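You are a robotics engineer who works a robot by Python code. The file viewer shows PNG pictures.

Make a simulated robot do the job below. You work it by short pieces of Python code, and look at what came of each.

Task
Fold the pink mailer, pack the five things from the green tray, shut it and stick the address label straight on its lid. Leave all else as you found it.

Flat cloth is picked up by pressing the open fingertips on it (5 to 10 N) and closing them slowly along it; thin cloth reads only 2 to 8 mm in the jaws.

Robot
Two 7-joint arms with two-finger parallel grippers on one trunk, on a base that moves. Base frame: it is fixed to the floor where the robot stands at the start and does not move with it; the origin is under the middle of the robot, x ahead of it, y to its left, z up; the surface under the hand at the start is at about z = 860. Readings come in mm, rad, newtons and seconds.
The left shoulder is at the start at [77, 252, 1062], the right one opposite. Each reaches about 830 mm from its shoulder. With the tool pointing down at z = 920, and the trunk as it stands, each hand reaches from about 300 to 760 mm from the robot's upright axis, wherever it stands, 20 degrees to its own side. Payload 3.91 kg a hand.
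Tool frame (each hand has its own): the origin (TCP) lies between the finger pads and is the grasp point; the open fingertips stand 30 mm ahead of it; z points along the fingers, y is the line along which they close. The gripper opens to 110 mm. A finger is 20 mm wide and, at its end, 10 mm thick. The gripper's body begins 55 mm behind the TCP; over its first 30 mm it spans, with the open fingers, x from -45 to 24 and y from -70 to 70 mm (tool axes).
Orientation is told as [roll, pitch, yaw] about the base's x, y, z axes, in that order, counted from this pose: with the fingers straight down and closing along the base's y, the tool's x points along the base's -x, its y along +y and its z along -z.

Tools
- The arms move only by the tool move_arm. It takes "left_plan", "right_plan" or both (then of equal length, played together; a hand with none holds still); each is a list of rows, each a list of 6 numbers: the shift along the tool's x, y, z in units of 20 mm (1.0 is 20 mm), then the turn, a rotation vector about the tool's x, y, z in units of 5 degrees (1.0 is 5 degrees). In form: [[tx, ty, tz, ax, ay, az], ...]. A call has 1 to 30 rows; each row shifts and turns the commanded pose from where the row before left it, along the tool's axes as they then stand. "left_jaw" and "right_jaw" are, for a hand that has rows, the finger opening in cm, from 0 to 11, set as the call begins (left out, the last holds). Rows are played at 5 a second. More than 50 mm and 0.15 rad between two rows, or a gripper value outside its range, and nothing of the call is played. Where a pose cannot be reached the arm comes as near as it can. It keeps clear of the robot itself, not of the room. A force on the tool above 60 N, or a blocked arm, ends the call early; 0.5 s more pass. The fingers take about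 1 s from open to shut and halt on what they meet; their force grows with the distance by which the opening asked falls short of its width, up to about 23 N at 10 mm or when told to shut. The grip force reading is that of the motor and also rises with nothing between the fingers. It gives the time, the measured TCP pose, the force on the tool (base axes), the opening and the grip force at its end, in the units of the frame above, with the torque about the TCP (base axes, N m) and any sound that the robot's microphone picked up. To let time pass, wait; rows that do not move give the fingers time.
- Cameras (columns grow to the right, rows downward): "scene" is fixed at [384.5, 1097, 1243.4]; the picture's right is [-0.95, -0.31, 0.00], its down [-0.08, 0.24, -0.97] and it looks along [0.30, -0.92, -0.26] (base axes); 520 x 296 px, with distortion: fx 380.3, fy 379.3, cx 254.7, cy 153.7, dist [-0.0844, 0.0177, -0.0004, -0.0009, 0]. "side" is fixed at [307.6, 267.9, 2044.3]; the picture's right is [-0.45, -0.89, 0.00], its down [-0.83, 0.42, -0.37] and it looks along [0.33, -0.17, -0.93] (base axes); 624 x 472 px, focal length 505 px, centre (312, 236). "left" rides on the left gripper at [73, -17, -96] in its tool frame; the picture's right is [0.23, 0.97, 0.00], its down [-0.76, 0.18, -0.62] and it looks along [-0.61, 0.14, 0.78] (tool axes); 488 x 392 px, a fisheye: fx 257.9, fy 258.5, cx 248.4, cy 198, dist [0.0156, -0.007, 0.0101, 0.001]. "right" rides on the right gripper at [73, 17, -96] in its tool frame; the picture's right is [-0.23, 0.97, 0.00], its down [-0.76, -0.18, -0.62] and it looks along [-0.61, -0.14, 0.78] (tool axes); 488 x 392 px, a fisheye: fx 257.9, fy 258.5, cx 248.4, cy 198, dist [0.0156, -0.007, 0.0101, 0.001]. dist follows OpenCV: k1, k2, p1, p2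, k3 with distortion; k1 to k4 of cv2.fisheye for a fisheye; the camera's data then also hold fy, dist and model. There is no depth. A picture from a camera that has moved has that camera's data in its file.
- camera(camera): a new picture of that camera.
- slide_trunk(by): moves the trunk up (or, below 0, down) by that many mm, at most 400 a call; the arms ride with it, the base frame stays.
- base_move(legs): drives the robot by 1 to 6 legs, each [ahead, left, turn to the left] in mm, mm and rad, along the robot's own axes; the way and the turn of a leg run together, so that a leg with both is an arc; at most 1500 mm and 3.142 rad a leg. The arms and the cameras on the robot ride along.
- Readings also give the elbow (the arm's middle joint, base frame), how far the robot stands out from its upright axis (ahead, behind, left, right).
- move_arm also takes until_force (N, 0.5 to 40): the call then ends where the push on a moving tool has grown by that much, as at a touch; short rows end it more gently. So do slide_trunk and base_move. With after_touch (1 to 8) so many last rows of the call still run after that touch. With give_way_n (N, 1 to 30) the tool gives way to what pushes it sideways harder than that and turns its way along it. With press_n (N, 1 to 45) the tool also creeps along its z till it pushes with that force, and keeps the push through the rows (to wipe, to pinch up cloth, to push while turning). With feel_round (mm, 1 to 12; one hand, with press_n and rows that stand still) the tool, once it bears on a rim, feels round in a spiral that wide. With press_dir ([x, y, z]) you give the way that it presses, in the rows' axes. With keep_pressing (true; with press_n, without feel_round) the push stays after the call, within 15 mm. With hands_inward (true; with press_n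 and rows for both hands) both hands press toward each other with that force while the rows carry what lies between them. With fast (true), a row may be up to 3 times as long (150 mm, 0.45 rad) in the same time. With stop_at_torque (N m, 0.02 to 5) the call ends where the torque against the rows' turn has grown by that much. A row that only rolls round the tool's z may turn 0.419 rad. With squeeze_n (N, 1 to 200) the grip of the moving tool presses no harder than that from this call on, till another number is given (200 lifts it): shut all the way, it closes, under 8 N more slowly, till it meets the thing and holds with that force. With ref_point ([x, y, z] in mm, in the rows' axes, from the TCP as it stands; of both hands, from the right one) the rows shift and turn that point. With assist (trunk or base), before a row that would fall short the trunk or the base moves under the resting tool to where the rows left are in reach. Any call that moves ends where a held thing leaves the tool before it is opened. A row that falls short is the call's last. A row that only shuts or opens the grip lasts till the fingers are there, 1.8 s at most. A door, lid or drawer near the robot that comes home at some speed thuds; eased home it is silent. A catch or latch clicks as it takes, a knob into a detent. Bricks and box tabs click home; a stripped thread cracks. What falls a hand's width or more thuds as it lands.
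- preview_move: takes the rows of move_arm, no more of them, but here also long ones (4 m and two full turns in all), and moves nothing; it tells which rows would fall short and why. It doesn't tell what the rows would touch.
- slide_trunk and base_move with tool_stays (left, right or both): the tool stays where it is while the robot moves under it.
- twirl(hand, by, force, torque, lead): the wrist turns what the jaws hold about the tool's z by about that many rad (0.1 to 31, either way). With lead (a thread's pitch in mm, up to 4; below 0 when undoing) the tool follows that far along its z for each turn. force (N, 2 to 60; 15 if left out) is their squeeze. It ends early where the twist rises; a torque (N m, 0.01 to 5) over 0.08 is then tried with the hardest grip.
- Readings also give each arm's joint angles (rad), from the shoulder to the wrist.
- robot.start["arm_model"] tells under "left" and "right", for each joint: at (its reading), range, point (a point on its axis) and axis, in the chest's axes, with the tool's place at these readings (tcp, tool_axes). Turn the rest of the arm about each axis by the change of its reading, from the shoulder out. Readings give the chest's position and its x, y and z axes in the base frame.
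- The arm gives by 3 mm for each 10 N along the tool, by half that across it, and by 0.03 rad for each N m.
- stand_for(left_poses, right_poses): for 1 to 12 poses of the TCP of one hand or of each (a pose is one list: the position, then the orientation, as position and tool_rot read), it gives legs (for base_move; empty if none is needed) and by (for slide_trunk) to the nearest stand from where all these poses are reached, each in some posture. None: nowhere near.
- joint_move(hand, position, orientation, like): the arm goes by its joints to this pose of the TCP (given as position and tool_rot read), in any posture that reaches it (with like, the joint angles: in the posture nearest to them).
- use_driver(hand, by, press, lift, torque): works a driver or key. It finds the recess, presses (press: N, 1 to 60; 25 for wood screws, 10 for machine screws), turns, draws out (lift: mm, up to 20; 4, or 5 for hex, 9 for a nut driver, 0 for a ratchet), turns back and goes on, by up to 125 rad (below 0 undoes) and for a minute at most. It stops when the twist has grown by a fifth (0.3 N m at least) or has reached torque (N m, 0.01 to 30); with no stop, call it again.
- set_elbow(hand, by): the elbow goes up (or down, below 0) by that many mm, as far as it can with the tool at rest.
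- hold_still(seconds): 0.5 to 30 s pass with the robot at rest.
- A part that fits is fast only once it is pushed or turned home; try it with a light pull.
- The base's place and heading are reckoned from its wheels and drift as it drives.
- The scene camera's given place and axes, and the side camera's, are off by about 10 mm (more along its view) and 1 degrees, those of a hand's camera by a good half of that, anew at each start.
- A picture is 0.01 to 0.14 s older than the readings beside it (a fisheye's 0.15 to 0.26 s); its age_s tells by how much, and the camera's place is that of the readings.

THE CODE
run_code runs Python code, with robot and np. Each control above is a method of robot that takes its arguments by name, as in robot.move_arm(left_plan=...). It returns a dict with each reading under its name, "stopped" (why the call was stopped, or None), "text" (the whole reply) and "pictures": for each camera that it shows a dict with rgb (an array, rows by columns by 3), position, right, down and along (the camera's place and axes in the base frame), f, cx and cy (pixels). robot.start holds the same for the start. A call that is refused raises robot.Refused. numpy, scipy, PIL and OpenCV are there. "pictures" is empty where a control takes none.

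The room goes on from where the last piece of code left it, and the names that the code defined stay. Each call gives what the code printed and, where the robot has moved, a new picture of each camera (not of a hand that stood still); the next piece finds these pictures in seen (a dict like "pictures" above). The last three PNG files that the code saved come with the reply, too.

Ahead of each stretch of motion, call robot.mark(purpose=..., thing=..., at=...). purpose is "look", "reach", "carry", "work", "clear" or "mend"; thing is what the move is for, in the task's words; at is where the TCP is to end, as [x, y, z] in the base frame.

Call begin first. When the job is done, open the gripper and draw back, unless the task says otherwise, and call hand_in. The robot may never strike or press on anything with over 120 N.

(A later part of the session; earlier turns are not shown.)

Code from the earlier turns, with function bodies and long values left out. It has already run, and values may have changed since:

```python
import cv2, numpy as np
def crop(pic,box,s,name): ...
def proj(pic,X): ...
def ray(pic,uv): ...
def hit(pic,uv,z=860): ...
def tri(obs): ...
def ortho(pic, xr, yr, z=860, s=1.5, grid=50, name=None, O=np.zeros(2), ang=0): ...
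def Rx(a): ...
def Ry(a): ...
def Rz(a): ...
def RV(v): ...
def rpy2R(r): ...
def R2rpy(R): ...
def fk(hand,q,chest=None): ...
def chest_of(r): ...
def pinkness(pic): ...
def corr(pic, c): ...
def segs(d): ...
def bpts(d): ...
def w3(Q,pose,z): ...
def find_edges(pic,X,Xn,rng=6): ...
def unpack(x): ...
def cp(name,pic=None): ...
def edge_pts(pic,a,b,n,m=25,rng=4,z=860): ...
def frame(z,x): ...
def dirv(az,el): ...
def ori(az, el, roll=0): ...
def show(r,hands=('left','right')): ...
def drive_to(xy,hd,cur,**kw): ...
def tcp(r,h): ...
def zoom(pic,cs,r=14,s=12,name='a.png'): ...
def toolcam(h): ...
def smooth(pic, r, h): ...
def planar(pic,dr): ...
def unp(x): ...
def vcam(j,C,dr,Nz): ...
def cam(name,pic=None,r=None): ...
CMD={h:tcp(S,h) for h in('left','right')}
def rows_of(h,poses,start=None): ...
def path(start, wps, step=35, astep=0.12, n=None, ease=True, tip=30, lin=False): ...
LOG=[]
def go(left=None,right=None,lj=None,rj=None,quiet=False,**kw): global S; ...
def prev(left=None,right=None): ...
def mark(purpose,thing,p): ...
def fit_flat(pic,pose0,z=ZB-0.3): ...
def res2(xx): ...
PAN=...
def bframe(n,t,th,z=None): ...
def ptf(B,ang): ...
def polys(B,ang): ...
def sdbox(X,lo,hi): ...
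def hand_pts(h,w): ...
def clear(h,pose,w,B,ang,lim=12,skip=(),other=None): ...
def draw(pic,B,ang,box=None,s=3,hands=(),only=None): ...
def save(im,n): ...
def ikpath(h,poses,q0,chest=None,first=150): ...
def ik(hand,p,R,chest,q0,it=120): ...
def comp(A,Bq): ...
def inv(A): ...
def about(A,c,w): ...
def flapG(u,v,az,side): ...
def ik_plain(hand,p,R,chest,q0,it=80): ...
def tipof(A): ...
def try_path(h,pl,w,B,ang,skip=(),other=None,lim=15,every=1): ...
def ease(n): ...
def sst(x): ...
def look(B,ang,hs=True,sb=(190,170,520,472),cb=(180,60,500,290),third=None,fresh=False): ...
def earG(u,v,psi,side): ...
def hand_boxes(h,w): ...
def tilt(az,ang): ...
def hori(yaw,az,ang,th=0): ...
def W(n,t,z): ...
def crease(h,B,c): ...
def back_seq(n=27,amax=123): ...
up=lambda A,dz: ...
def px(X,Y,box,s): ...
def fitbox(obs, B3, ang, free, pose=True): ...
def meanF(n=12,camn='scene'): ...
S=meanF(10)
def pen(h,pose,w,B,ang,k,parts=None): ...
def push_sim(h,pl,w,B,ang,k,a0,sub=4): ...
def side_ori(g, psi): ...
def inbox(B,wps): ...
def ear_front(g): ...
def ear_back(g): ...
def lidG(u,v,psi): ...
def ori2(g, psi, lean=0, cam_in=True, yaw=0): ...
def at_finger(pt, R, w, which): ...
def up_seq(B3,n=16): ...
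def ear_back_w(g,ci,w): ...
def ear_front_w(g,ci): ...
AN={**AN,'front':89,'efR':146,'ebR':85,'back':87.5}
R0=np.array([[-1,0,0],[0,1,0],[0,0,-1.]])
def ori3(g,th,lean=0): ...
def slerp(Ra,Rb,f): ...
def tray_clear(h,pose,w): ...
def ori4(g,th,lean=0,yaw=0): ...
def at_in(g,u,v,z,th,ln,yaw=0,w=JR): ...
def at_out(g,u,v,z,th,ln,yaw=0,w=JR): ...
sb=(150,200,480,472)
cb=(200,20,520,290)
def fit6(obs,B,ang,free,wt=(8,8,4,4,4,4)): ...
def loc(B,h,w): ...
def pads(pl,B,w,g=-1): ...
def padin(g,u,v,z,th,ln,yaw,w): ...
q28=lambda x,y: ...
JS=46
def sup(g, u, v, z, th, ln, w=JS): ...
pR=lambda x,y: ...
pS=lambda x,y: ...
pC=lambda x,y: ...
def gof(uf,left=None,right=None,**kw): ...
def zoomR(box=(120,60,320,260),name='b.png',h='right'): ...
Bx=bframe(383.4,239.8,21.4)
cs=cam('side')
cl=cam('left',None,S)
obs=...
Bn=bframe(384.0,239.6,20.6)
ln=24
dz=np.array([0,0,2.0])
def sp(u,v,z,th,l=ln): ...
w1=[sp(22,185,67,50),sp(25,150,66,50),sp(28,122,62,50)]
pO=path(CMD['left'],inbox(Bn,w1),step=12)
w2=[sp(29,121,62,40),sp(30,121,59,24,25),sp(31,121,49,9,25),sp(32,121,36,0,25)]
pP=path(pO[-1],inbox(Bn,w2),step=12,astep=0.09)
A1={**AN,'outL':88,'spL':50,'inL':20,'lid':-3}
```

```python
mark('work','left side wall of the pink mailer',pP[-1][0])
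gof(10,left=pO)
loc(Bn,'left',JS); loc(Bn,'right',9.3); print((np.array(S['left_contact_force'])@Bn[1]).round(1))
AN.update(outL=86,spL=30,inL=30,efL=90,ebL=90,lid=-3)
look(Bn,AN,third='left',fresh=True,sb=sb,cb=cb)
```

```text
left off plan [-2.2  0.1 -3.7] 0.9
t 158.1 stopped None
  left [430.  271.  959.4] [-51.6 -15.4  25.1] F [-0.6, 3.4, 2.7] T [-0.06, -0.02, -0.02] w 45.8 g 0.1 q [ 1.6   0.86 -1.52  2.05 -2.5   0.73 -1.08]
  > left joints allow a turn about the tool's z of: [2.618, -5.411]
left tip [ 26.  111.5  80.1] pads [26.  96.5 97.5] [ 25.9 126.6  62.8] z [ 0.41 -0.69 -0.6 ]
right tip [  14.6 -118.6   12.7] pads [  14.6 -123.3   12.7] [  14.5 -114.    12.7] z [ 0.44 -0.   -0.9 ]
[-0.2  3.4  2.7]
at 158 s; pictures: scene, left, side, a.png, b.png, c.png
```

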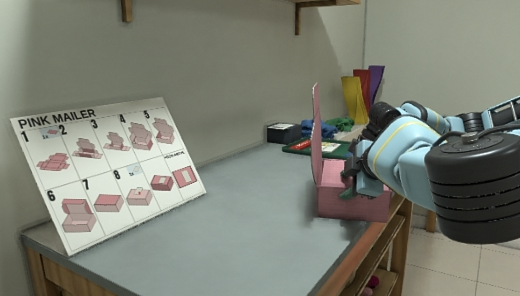

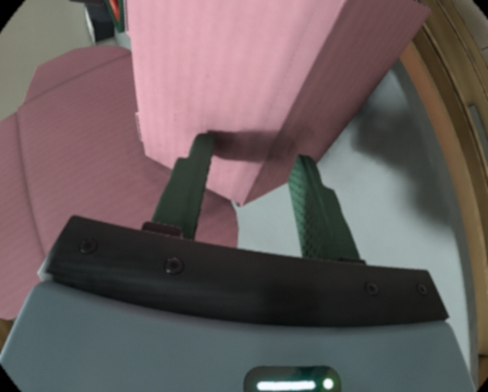

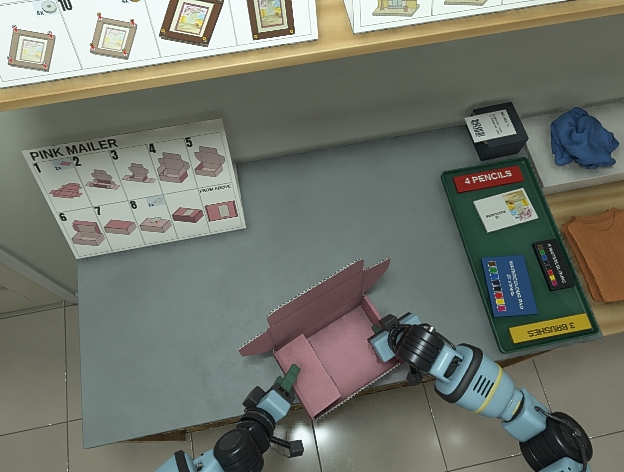

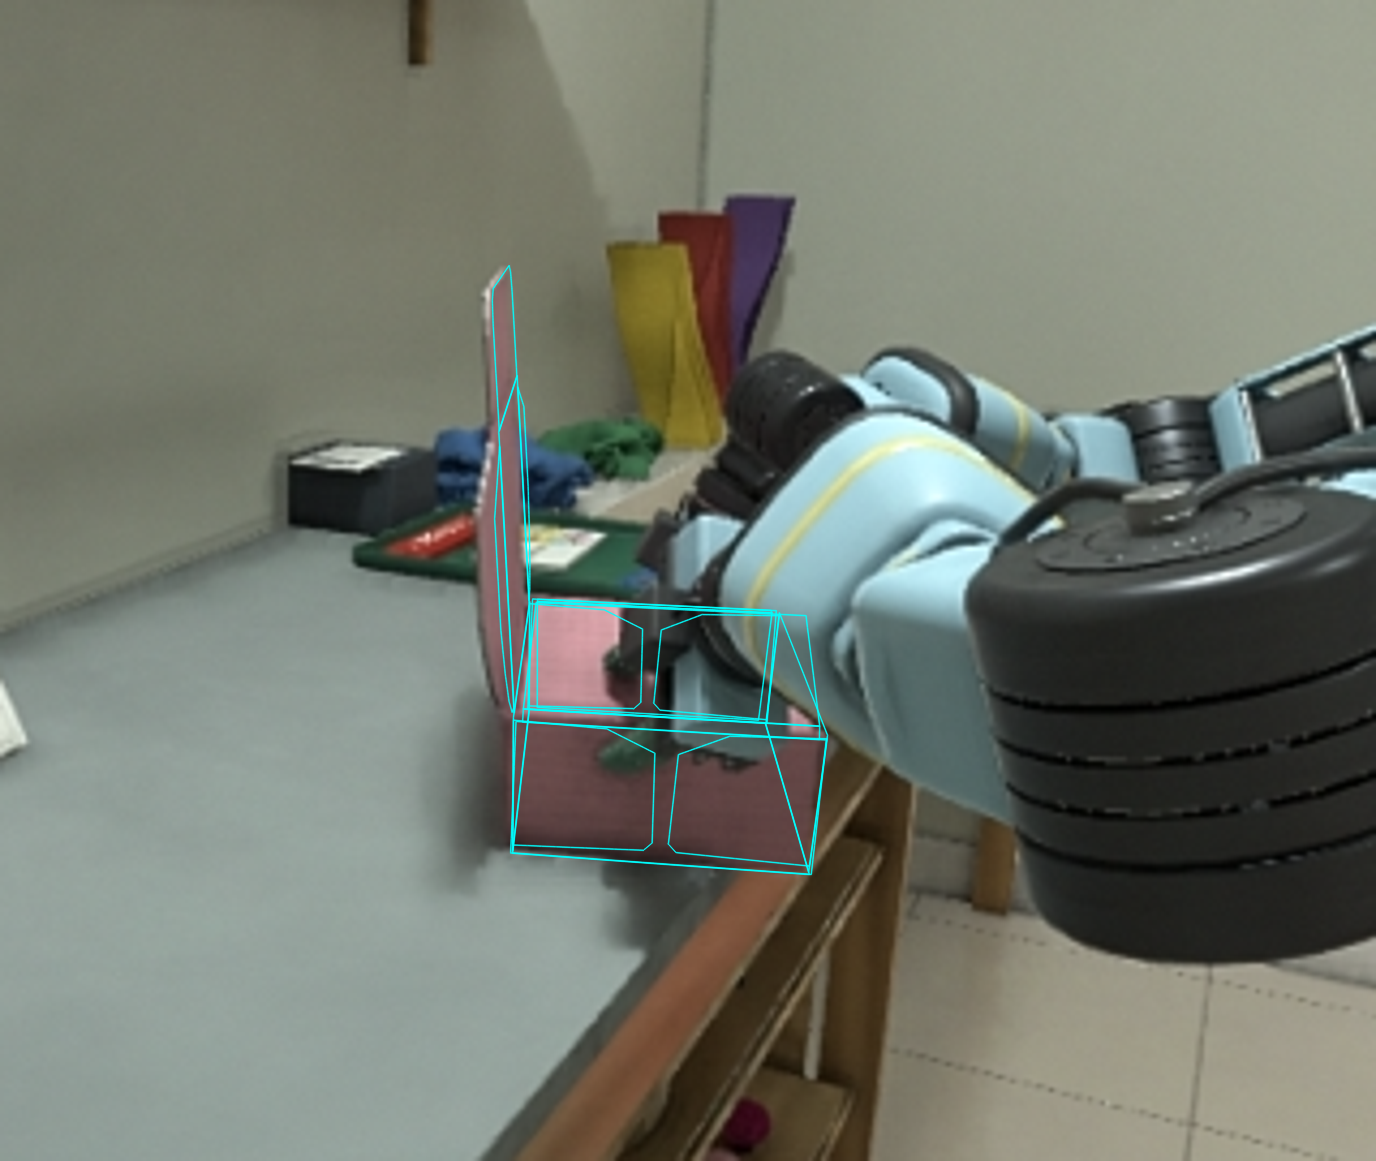

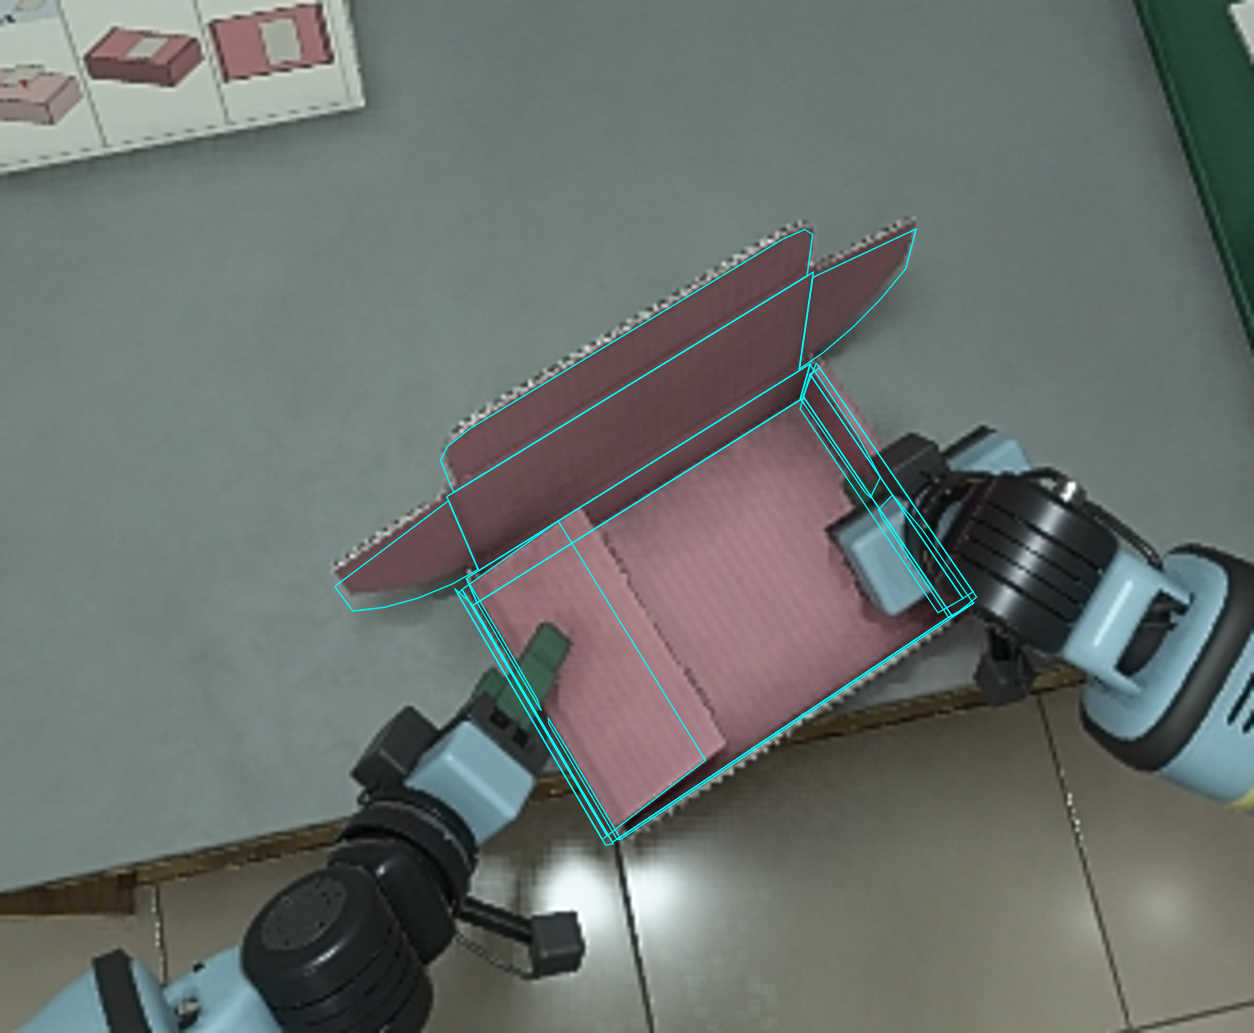

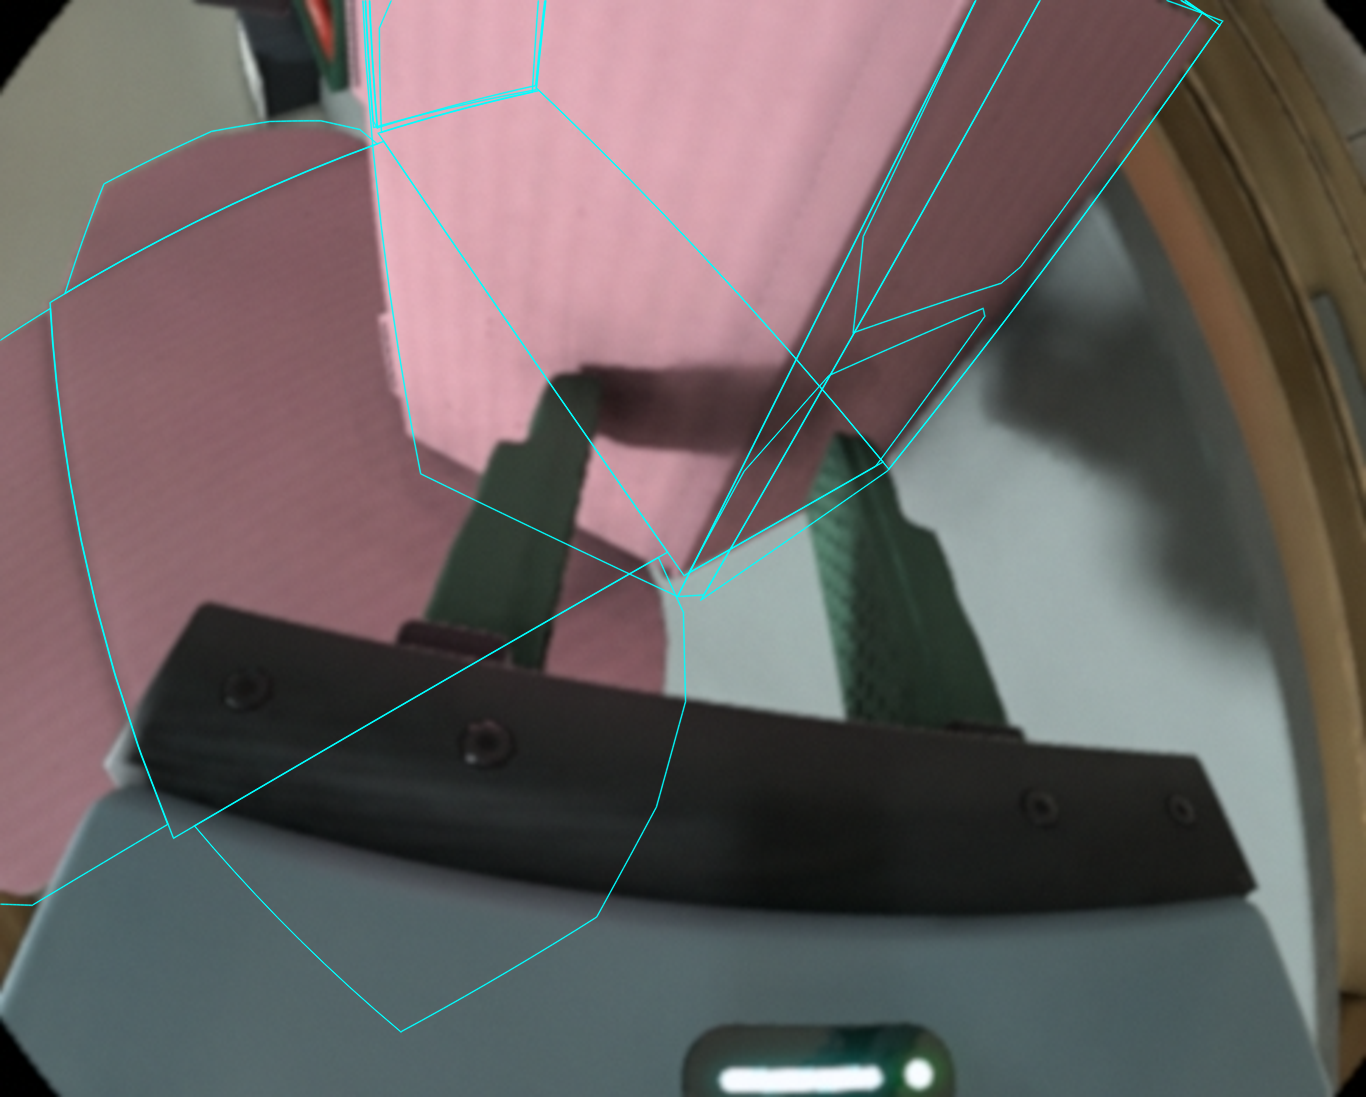

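```python
w2=[sp(29,119.5,63,40),sp(30,119,60,24,25),sp(31,118.5,50,9,25),sp(32,118.5,37,0,25)]
pP=path(CMD['left'],inbox(Bn,w2),step=12,astep=0.09)
gof(12,left=pP)
loc(Bn,'left',JS); loc(Bn,'right',9.3); print((np.array(S['left_contact_force'])@Bn[1]).round(1))
AN.update(outL=90,spL=70,inL=65)
look(Bn,AN,third='left',fresh=True,sb=sb,cb=cb)
```

```text
left off plan [-5.1  5.6 23.1] 11.3
t 161.0 stopped stopped in row 11 (left hand): the force on the tool changed by as much as was asked; the commanded pose now lies on the row's line, as far along as the tool got
  left [436.  241.8 950.6] [-12.4 -24.5  11.7] F [-0.9, 1.8, 0.4] T [-0.03, 0.02, 0.05] w 47.0 g 3.4 q [ 1.87  0.48 -1.69  1.8  -2.13  1.32 -1.32]
  > left joints allow a turn about the tool's z of: [1.92, -4.887]
  > stopped in row 11 (left hand): the force on the tool changed by as much as was asked; the commanded pose now lies on the row's line, as far along as the tool got
left tip [29.2 97.2 62.6] pads [29.2 74.7 67.1] [ 29.1 119.8  58.1] z [ 0.42 -0.18 -0.89]
right tip [  14.7 -119.    12.1] pads [  14.7 -123.6   12.1] [  14.7 -114.3   12.1] z [ 0.43  0.   -0.9 ]
[-0.7  1.9  0.4]
at 161 s; pictures: scene, left, side, a.png, b.png, c.png
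```

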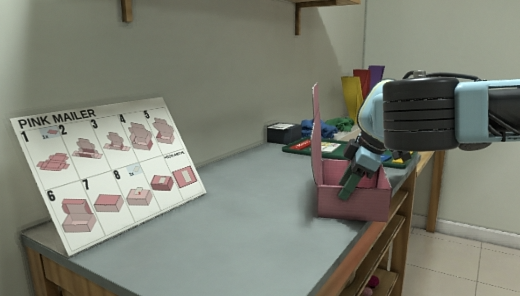

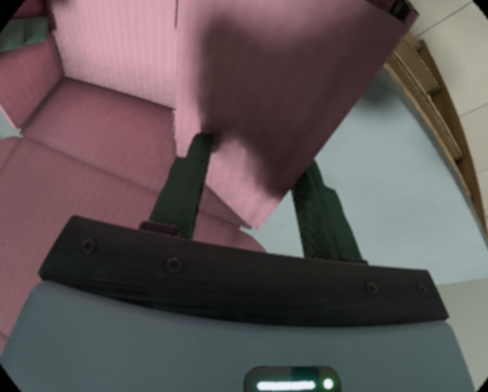

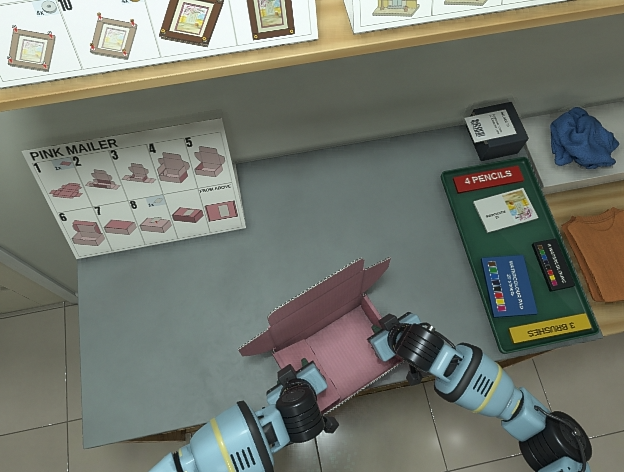

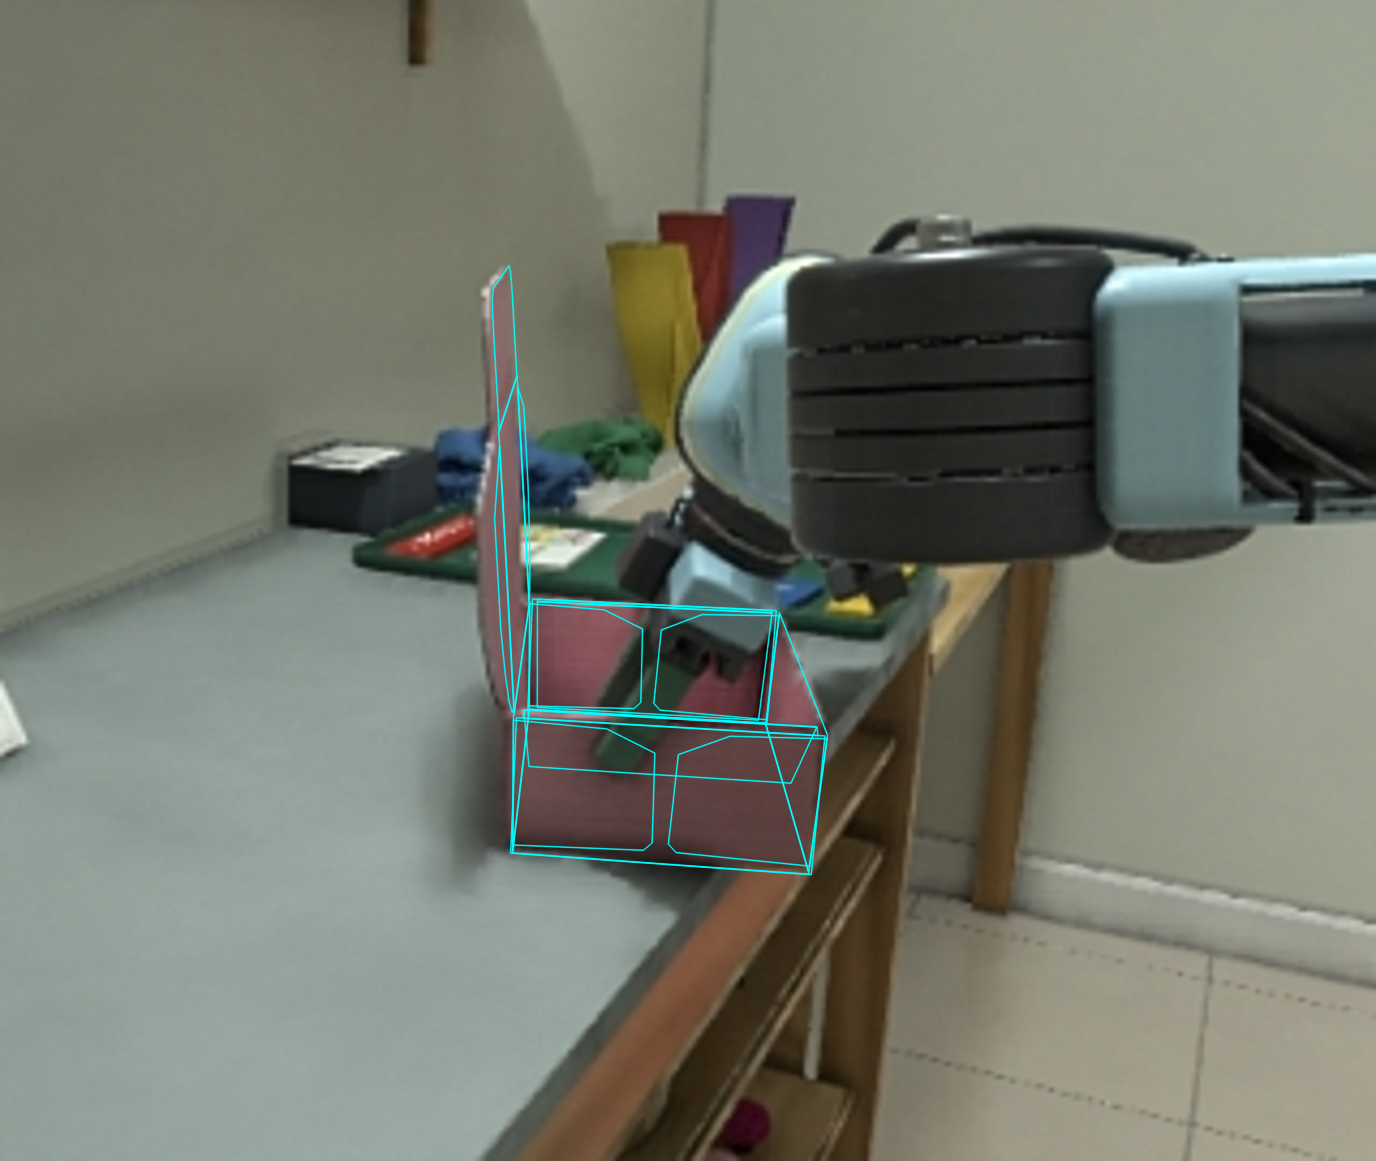

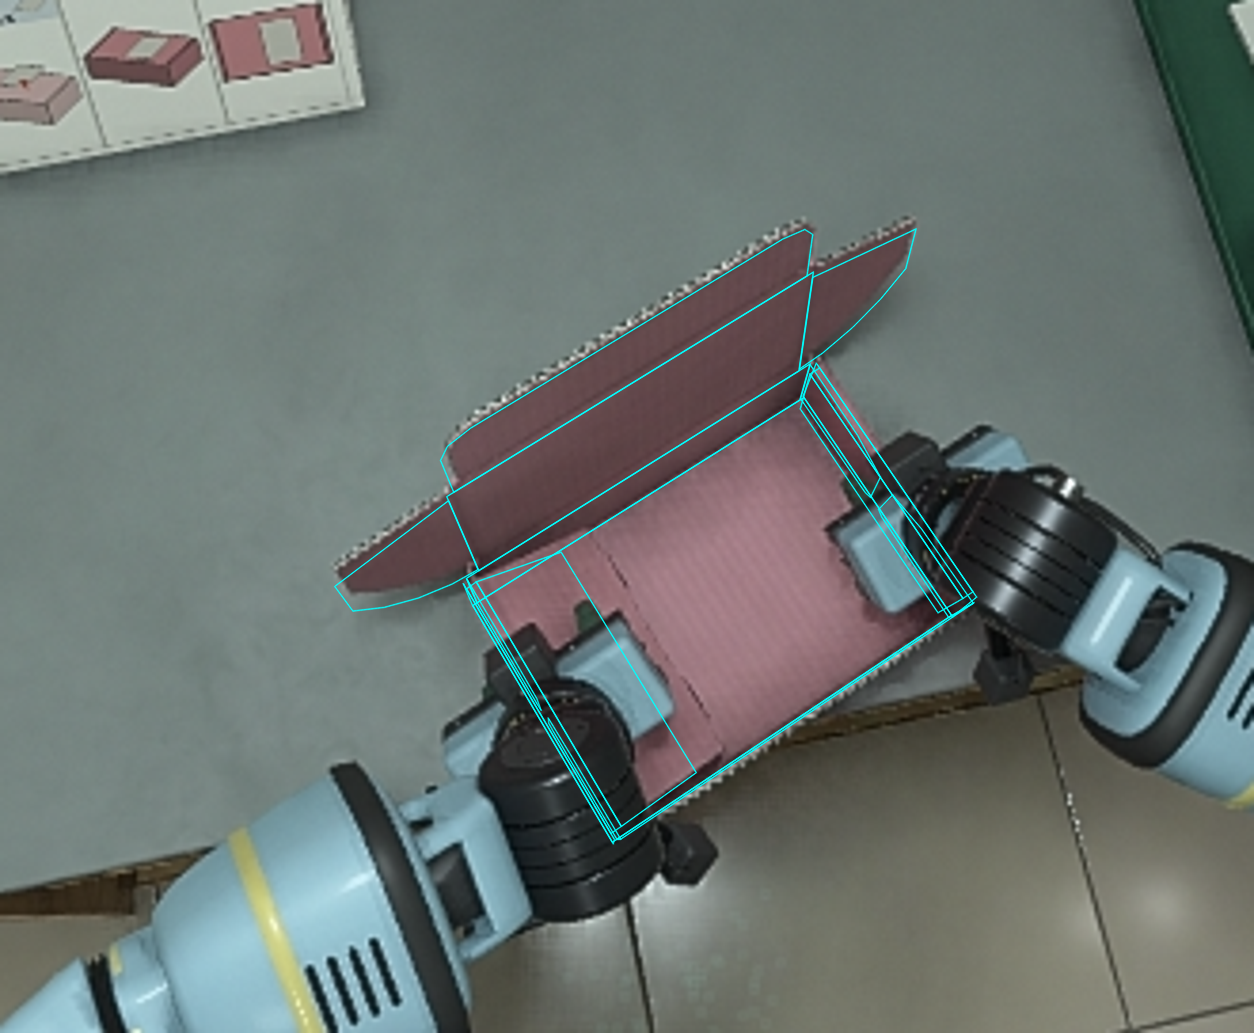

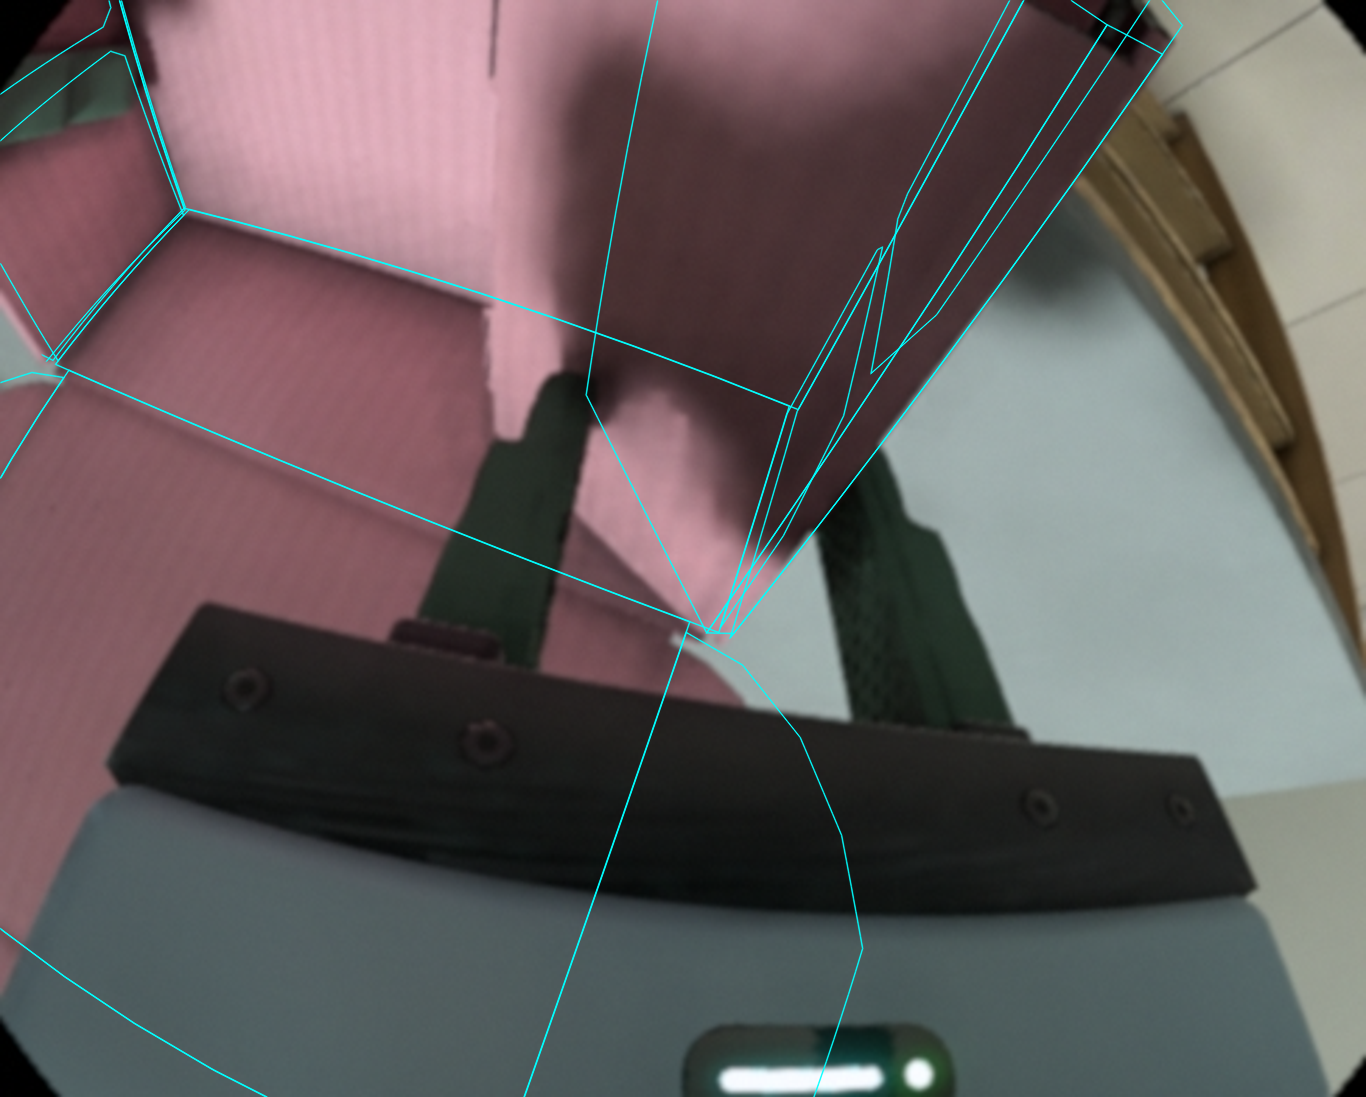

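```python
p=robot.camera(camera='left')['pictures']['left']
im=(255*(p['rgb']/255.)**0.6).astype(np.uint8)
crop(im,(330,0,450,80),11,'a.png')
crop(im,(190,170,310,260),11,'b.png')
p=robot.camera(camera='right')['pictures']['right']
save(draw(cam('right',p,S),Bn,{**AN,'spL':56,'inL':56},None,2.8),'c.png')
print(S['text'])
```

```text
time_s: 161.0
left_position: [436.0, 241.8, 950.6]
left_tool_rot: [-0.217, -0.427, 0.204]
left_contact_force: [-0.9, 1.8, 0.4]
left_ft_torque: [-0.03, 0.02, 0.05]
left_width: 47.0
left_finger_force: 3.4
left_joint angles: [1.874, 0.485, -1.691, 1.805, -2.135, 1.325, -1.319]
left_elbow: [324.4, 572.3, 1164.9]
right_position: [446.1, 20.0, 900.5]
right_tool_rot: [-0.001, -0.445, 0.118]
right_contact_force: [0.5, -0.3, -0.6]
right_ft_torque: [0.08, 0.11, 0.07]
right_width: 9.3
right_finger_force: 23.2
right_joint angles: [1.307, 0.415, -0.96, 1.52, 0.756, -1.417, 0.476]
right_elbow: [100.9, -141.7, 1015.7]
left joints allow a turn about the tool's z of: [1.92, -4.887]
trunk travel left (down, up): [-446.0, 68.0]
robot x, y, heading: [-110.9, 288.0, -0.243]
stands out: [633.0, 280.0, 443.0, 444.0]
chest position: [-85.7, 282.1, 1194.6]
chest axes: [[0.9043, -0.225, -0.3627], [0.2415, 0.9704, 0.0002], [0.3519, -0.0878, 0.9319]]
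stopped in row 11 (left hand): the force on the tool changed by as much as was asked; the commanded pose now lies on the row's line, as far along as the tool got
at 161 s; pictures: a.png, b.png, c.png
```

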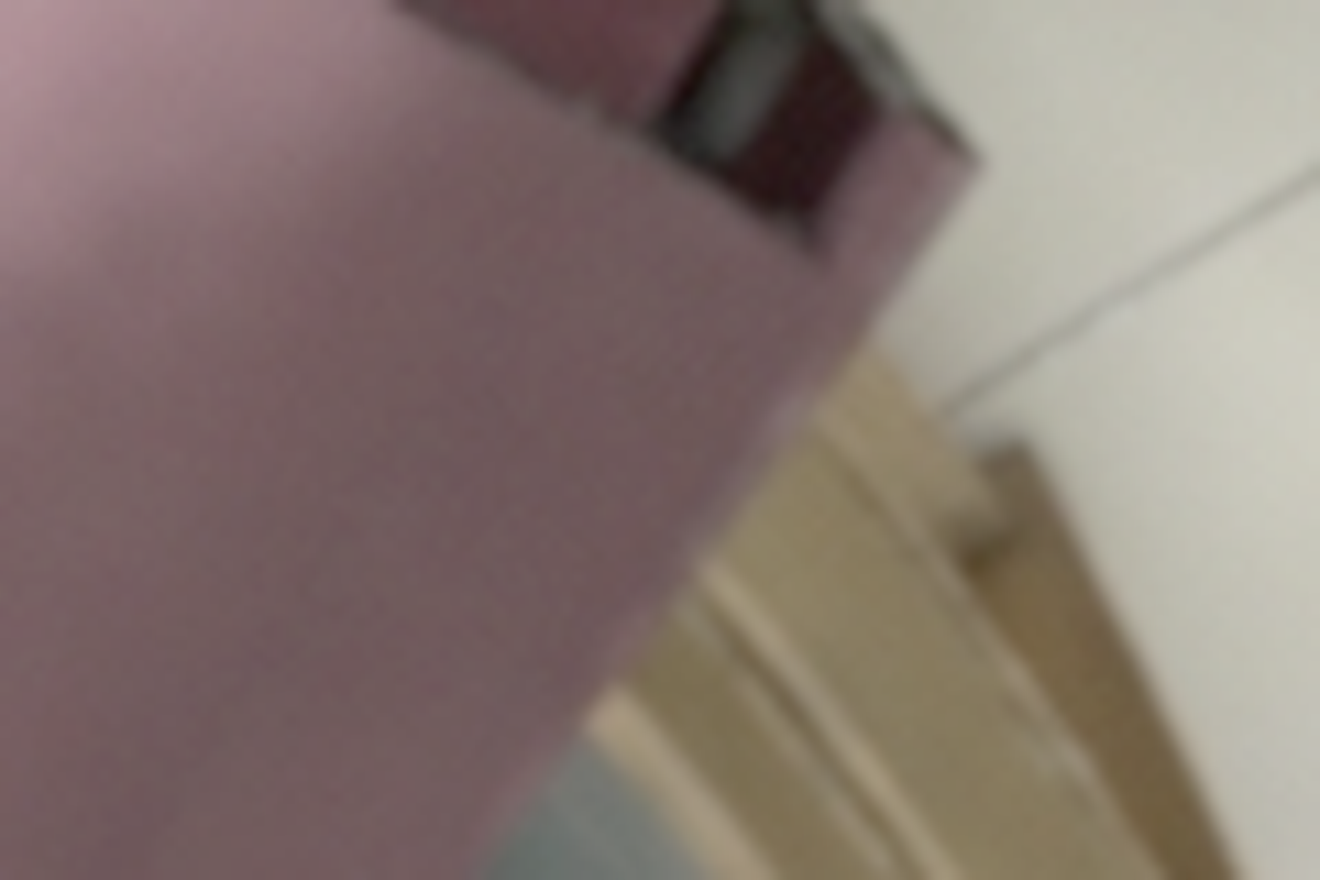

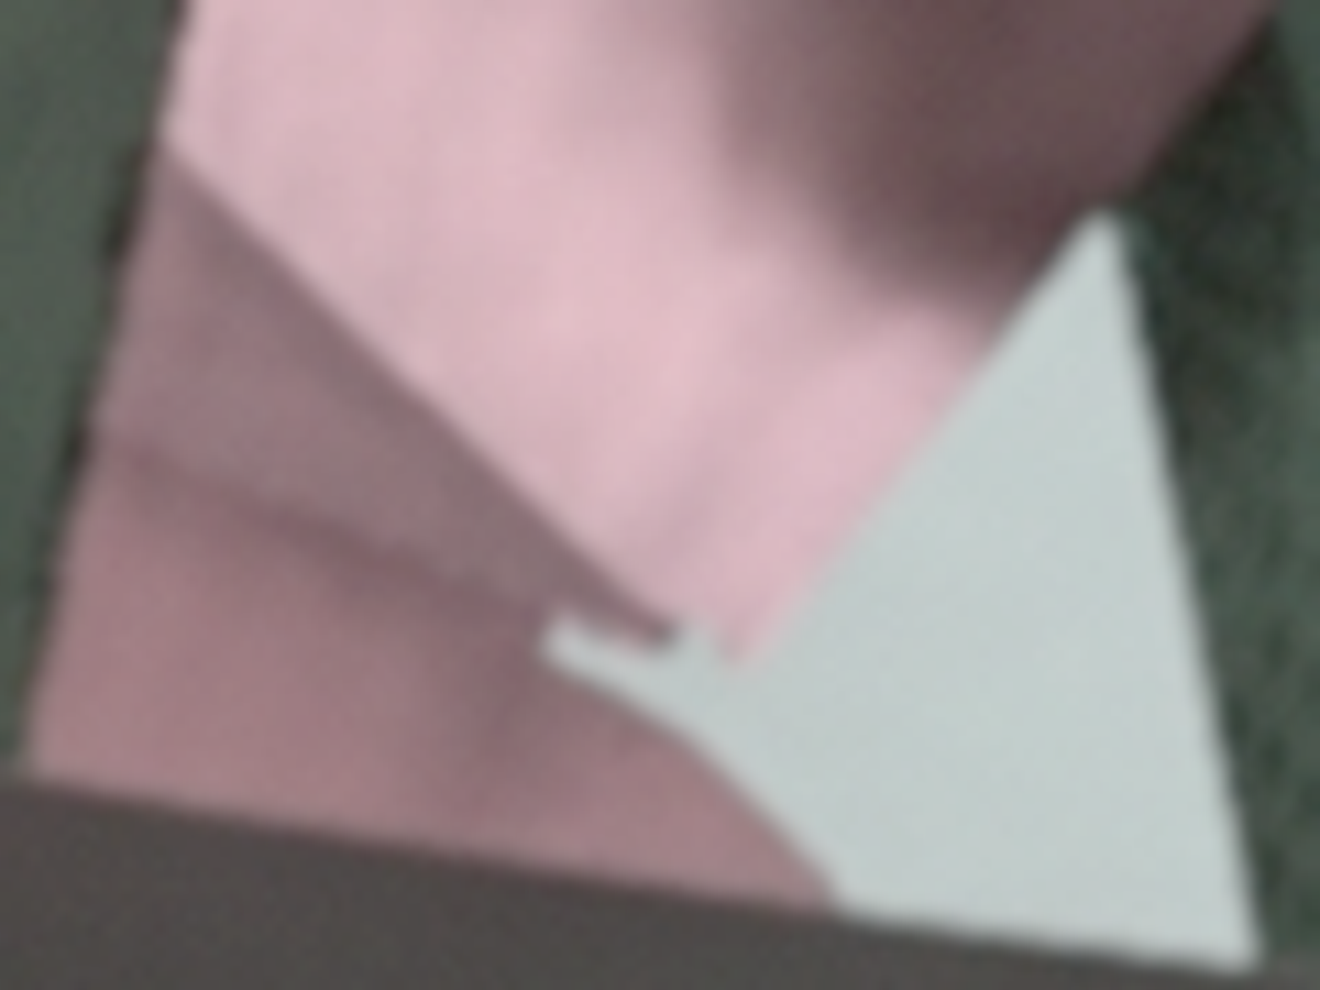

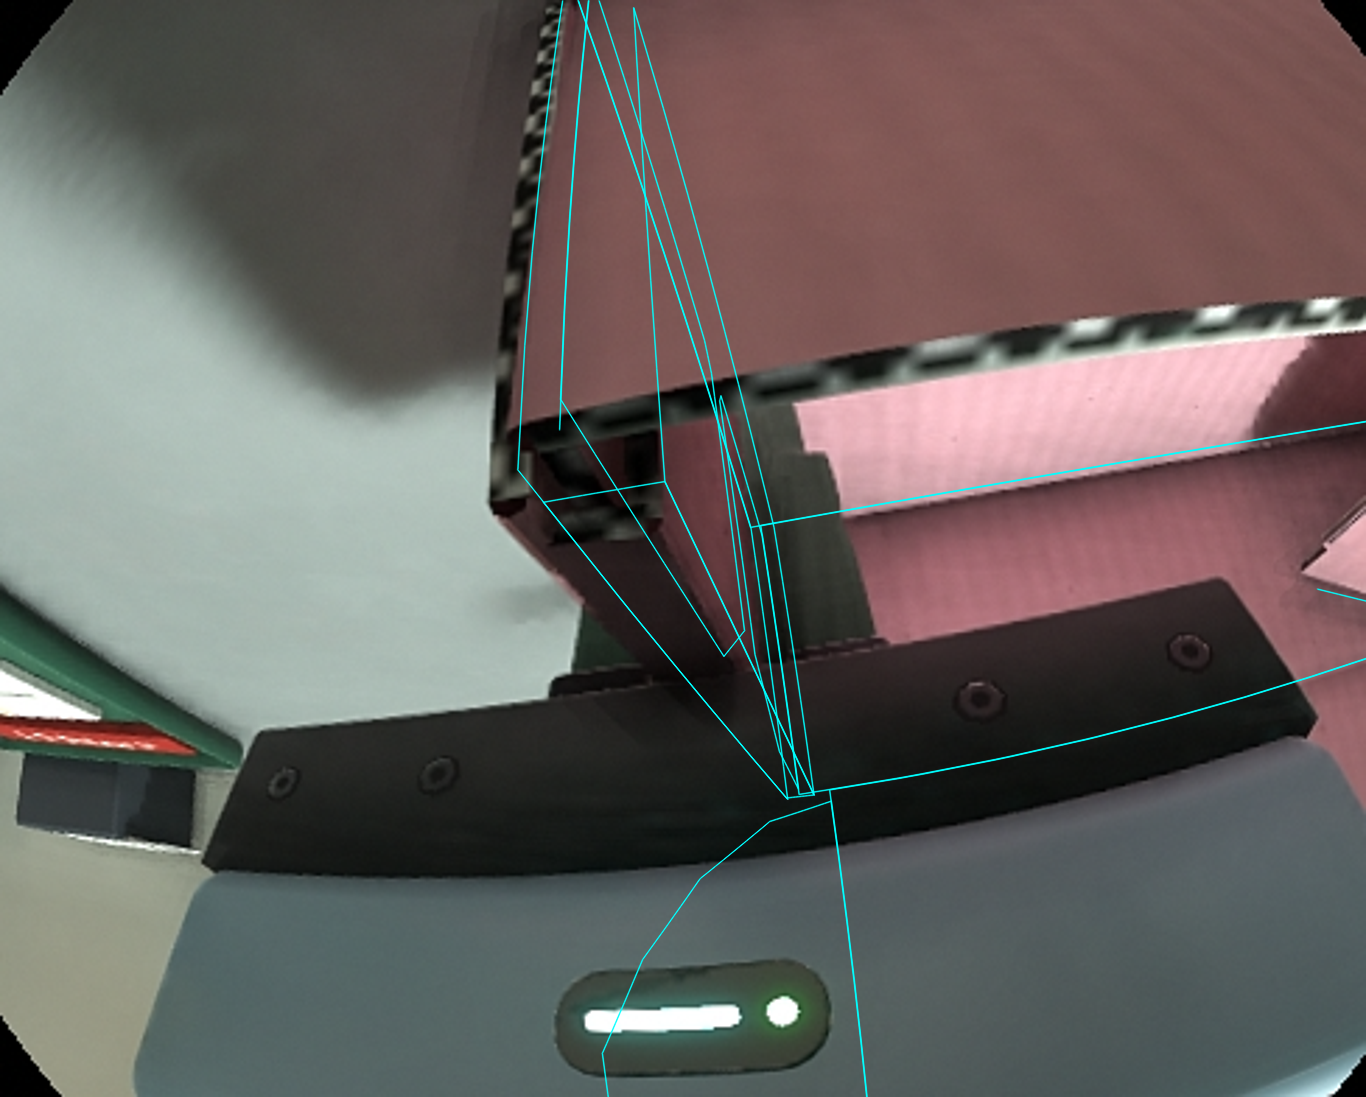

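```python
w2=[sp(31,120,46,5,25)]
pP=path(CMD['left'],inbox(Bn,w2),step=4,astep=0.05,ease=False)
pads(pP,Bn,47,1)
gof(18,left=pP)
loc(Bn,'left',S['left_width']); loc(Bn,'right',9.3); print((np.array(S['left_contact_force'])@Bn[1]).round(1),(np.array(S['left_ft_torque'])@Bn[1]).round(2),(np.array(S['right_contact_force'])@Bn[1]).round(1))
AN.update(outL=89,spL=62,inL=62)
look(Bn,AN,third='left',fresh=True,sb=sb,cb=cb)
```

```text
out [ 30. 120.  56.] in [30. 74. 64.]
   out [ 30. 121.  54.] in [30. 74. 60.]
   out [ 31. 121.  52.] in [31. 74. 56.]
left off plan [-0.1  0.2  2.4] 0.49
t 161.9 stopped None
  left [438.1 239.5 945. ] [ -5.7 -24.5   8.7] F [-2.2, -0.1, 4.0] T [-0.06, 0.05, 0.01] w 46.3 g 0.3 q [ 1.89  0.42 -1.72  1.73 -2.09  1.39 -1.37]
  > left joints allow a turn about the tool's z of: [1.745, -4.887]
left tip [30.8 97.5 56.5] pads [30.8 74.5 58.6] [ 30.8 120.6  54.4] z [ 0.42 -0.08 -0.91]
right tip [  14.6 -119.1   12.1] pads [  14.6 -123.8   12.1] [  14.6 -114.5   12.1] z [ 0.43 -0.   -0.9 ]
[-2.2  0.1  4. ] [-0.05  0.06  0.01] [ 0.5 -0.5  0.1]
at 162 s; pictures: scene, left, side, a.png, b.png, c.png
```

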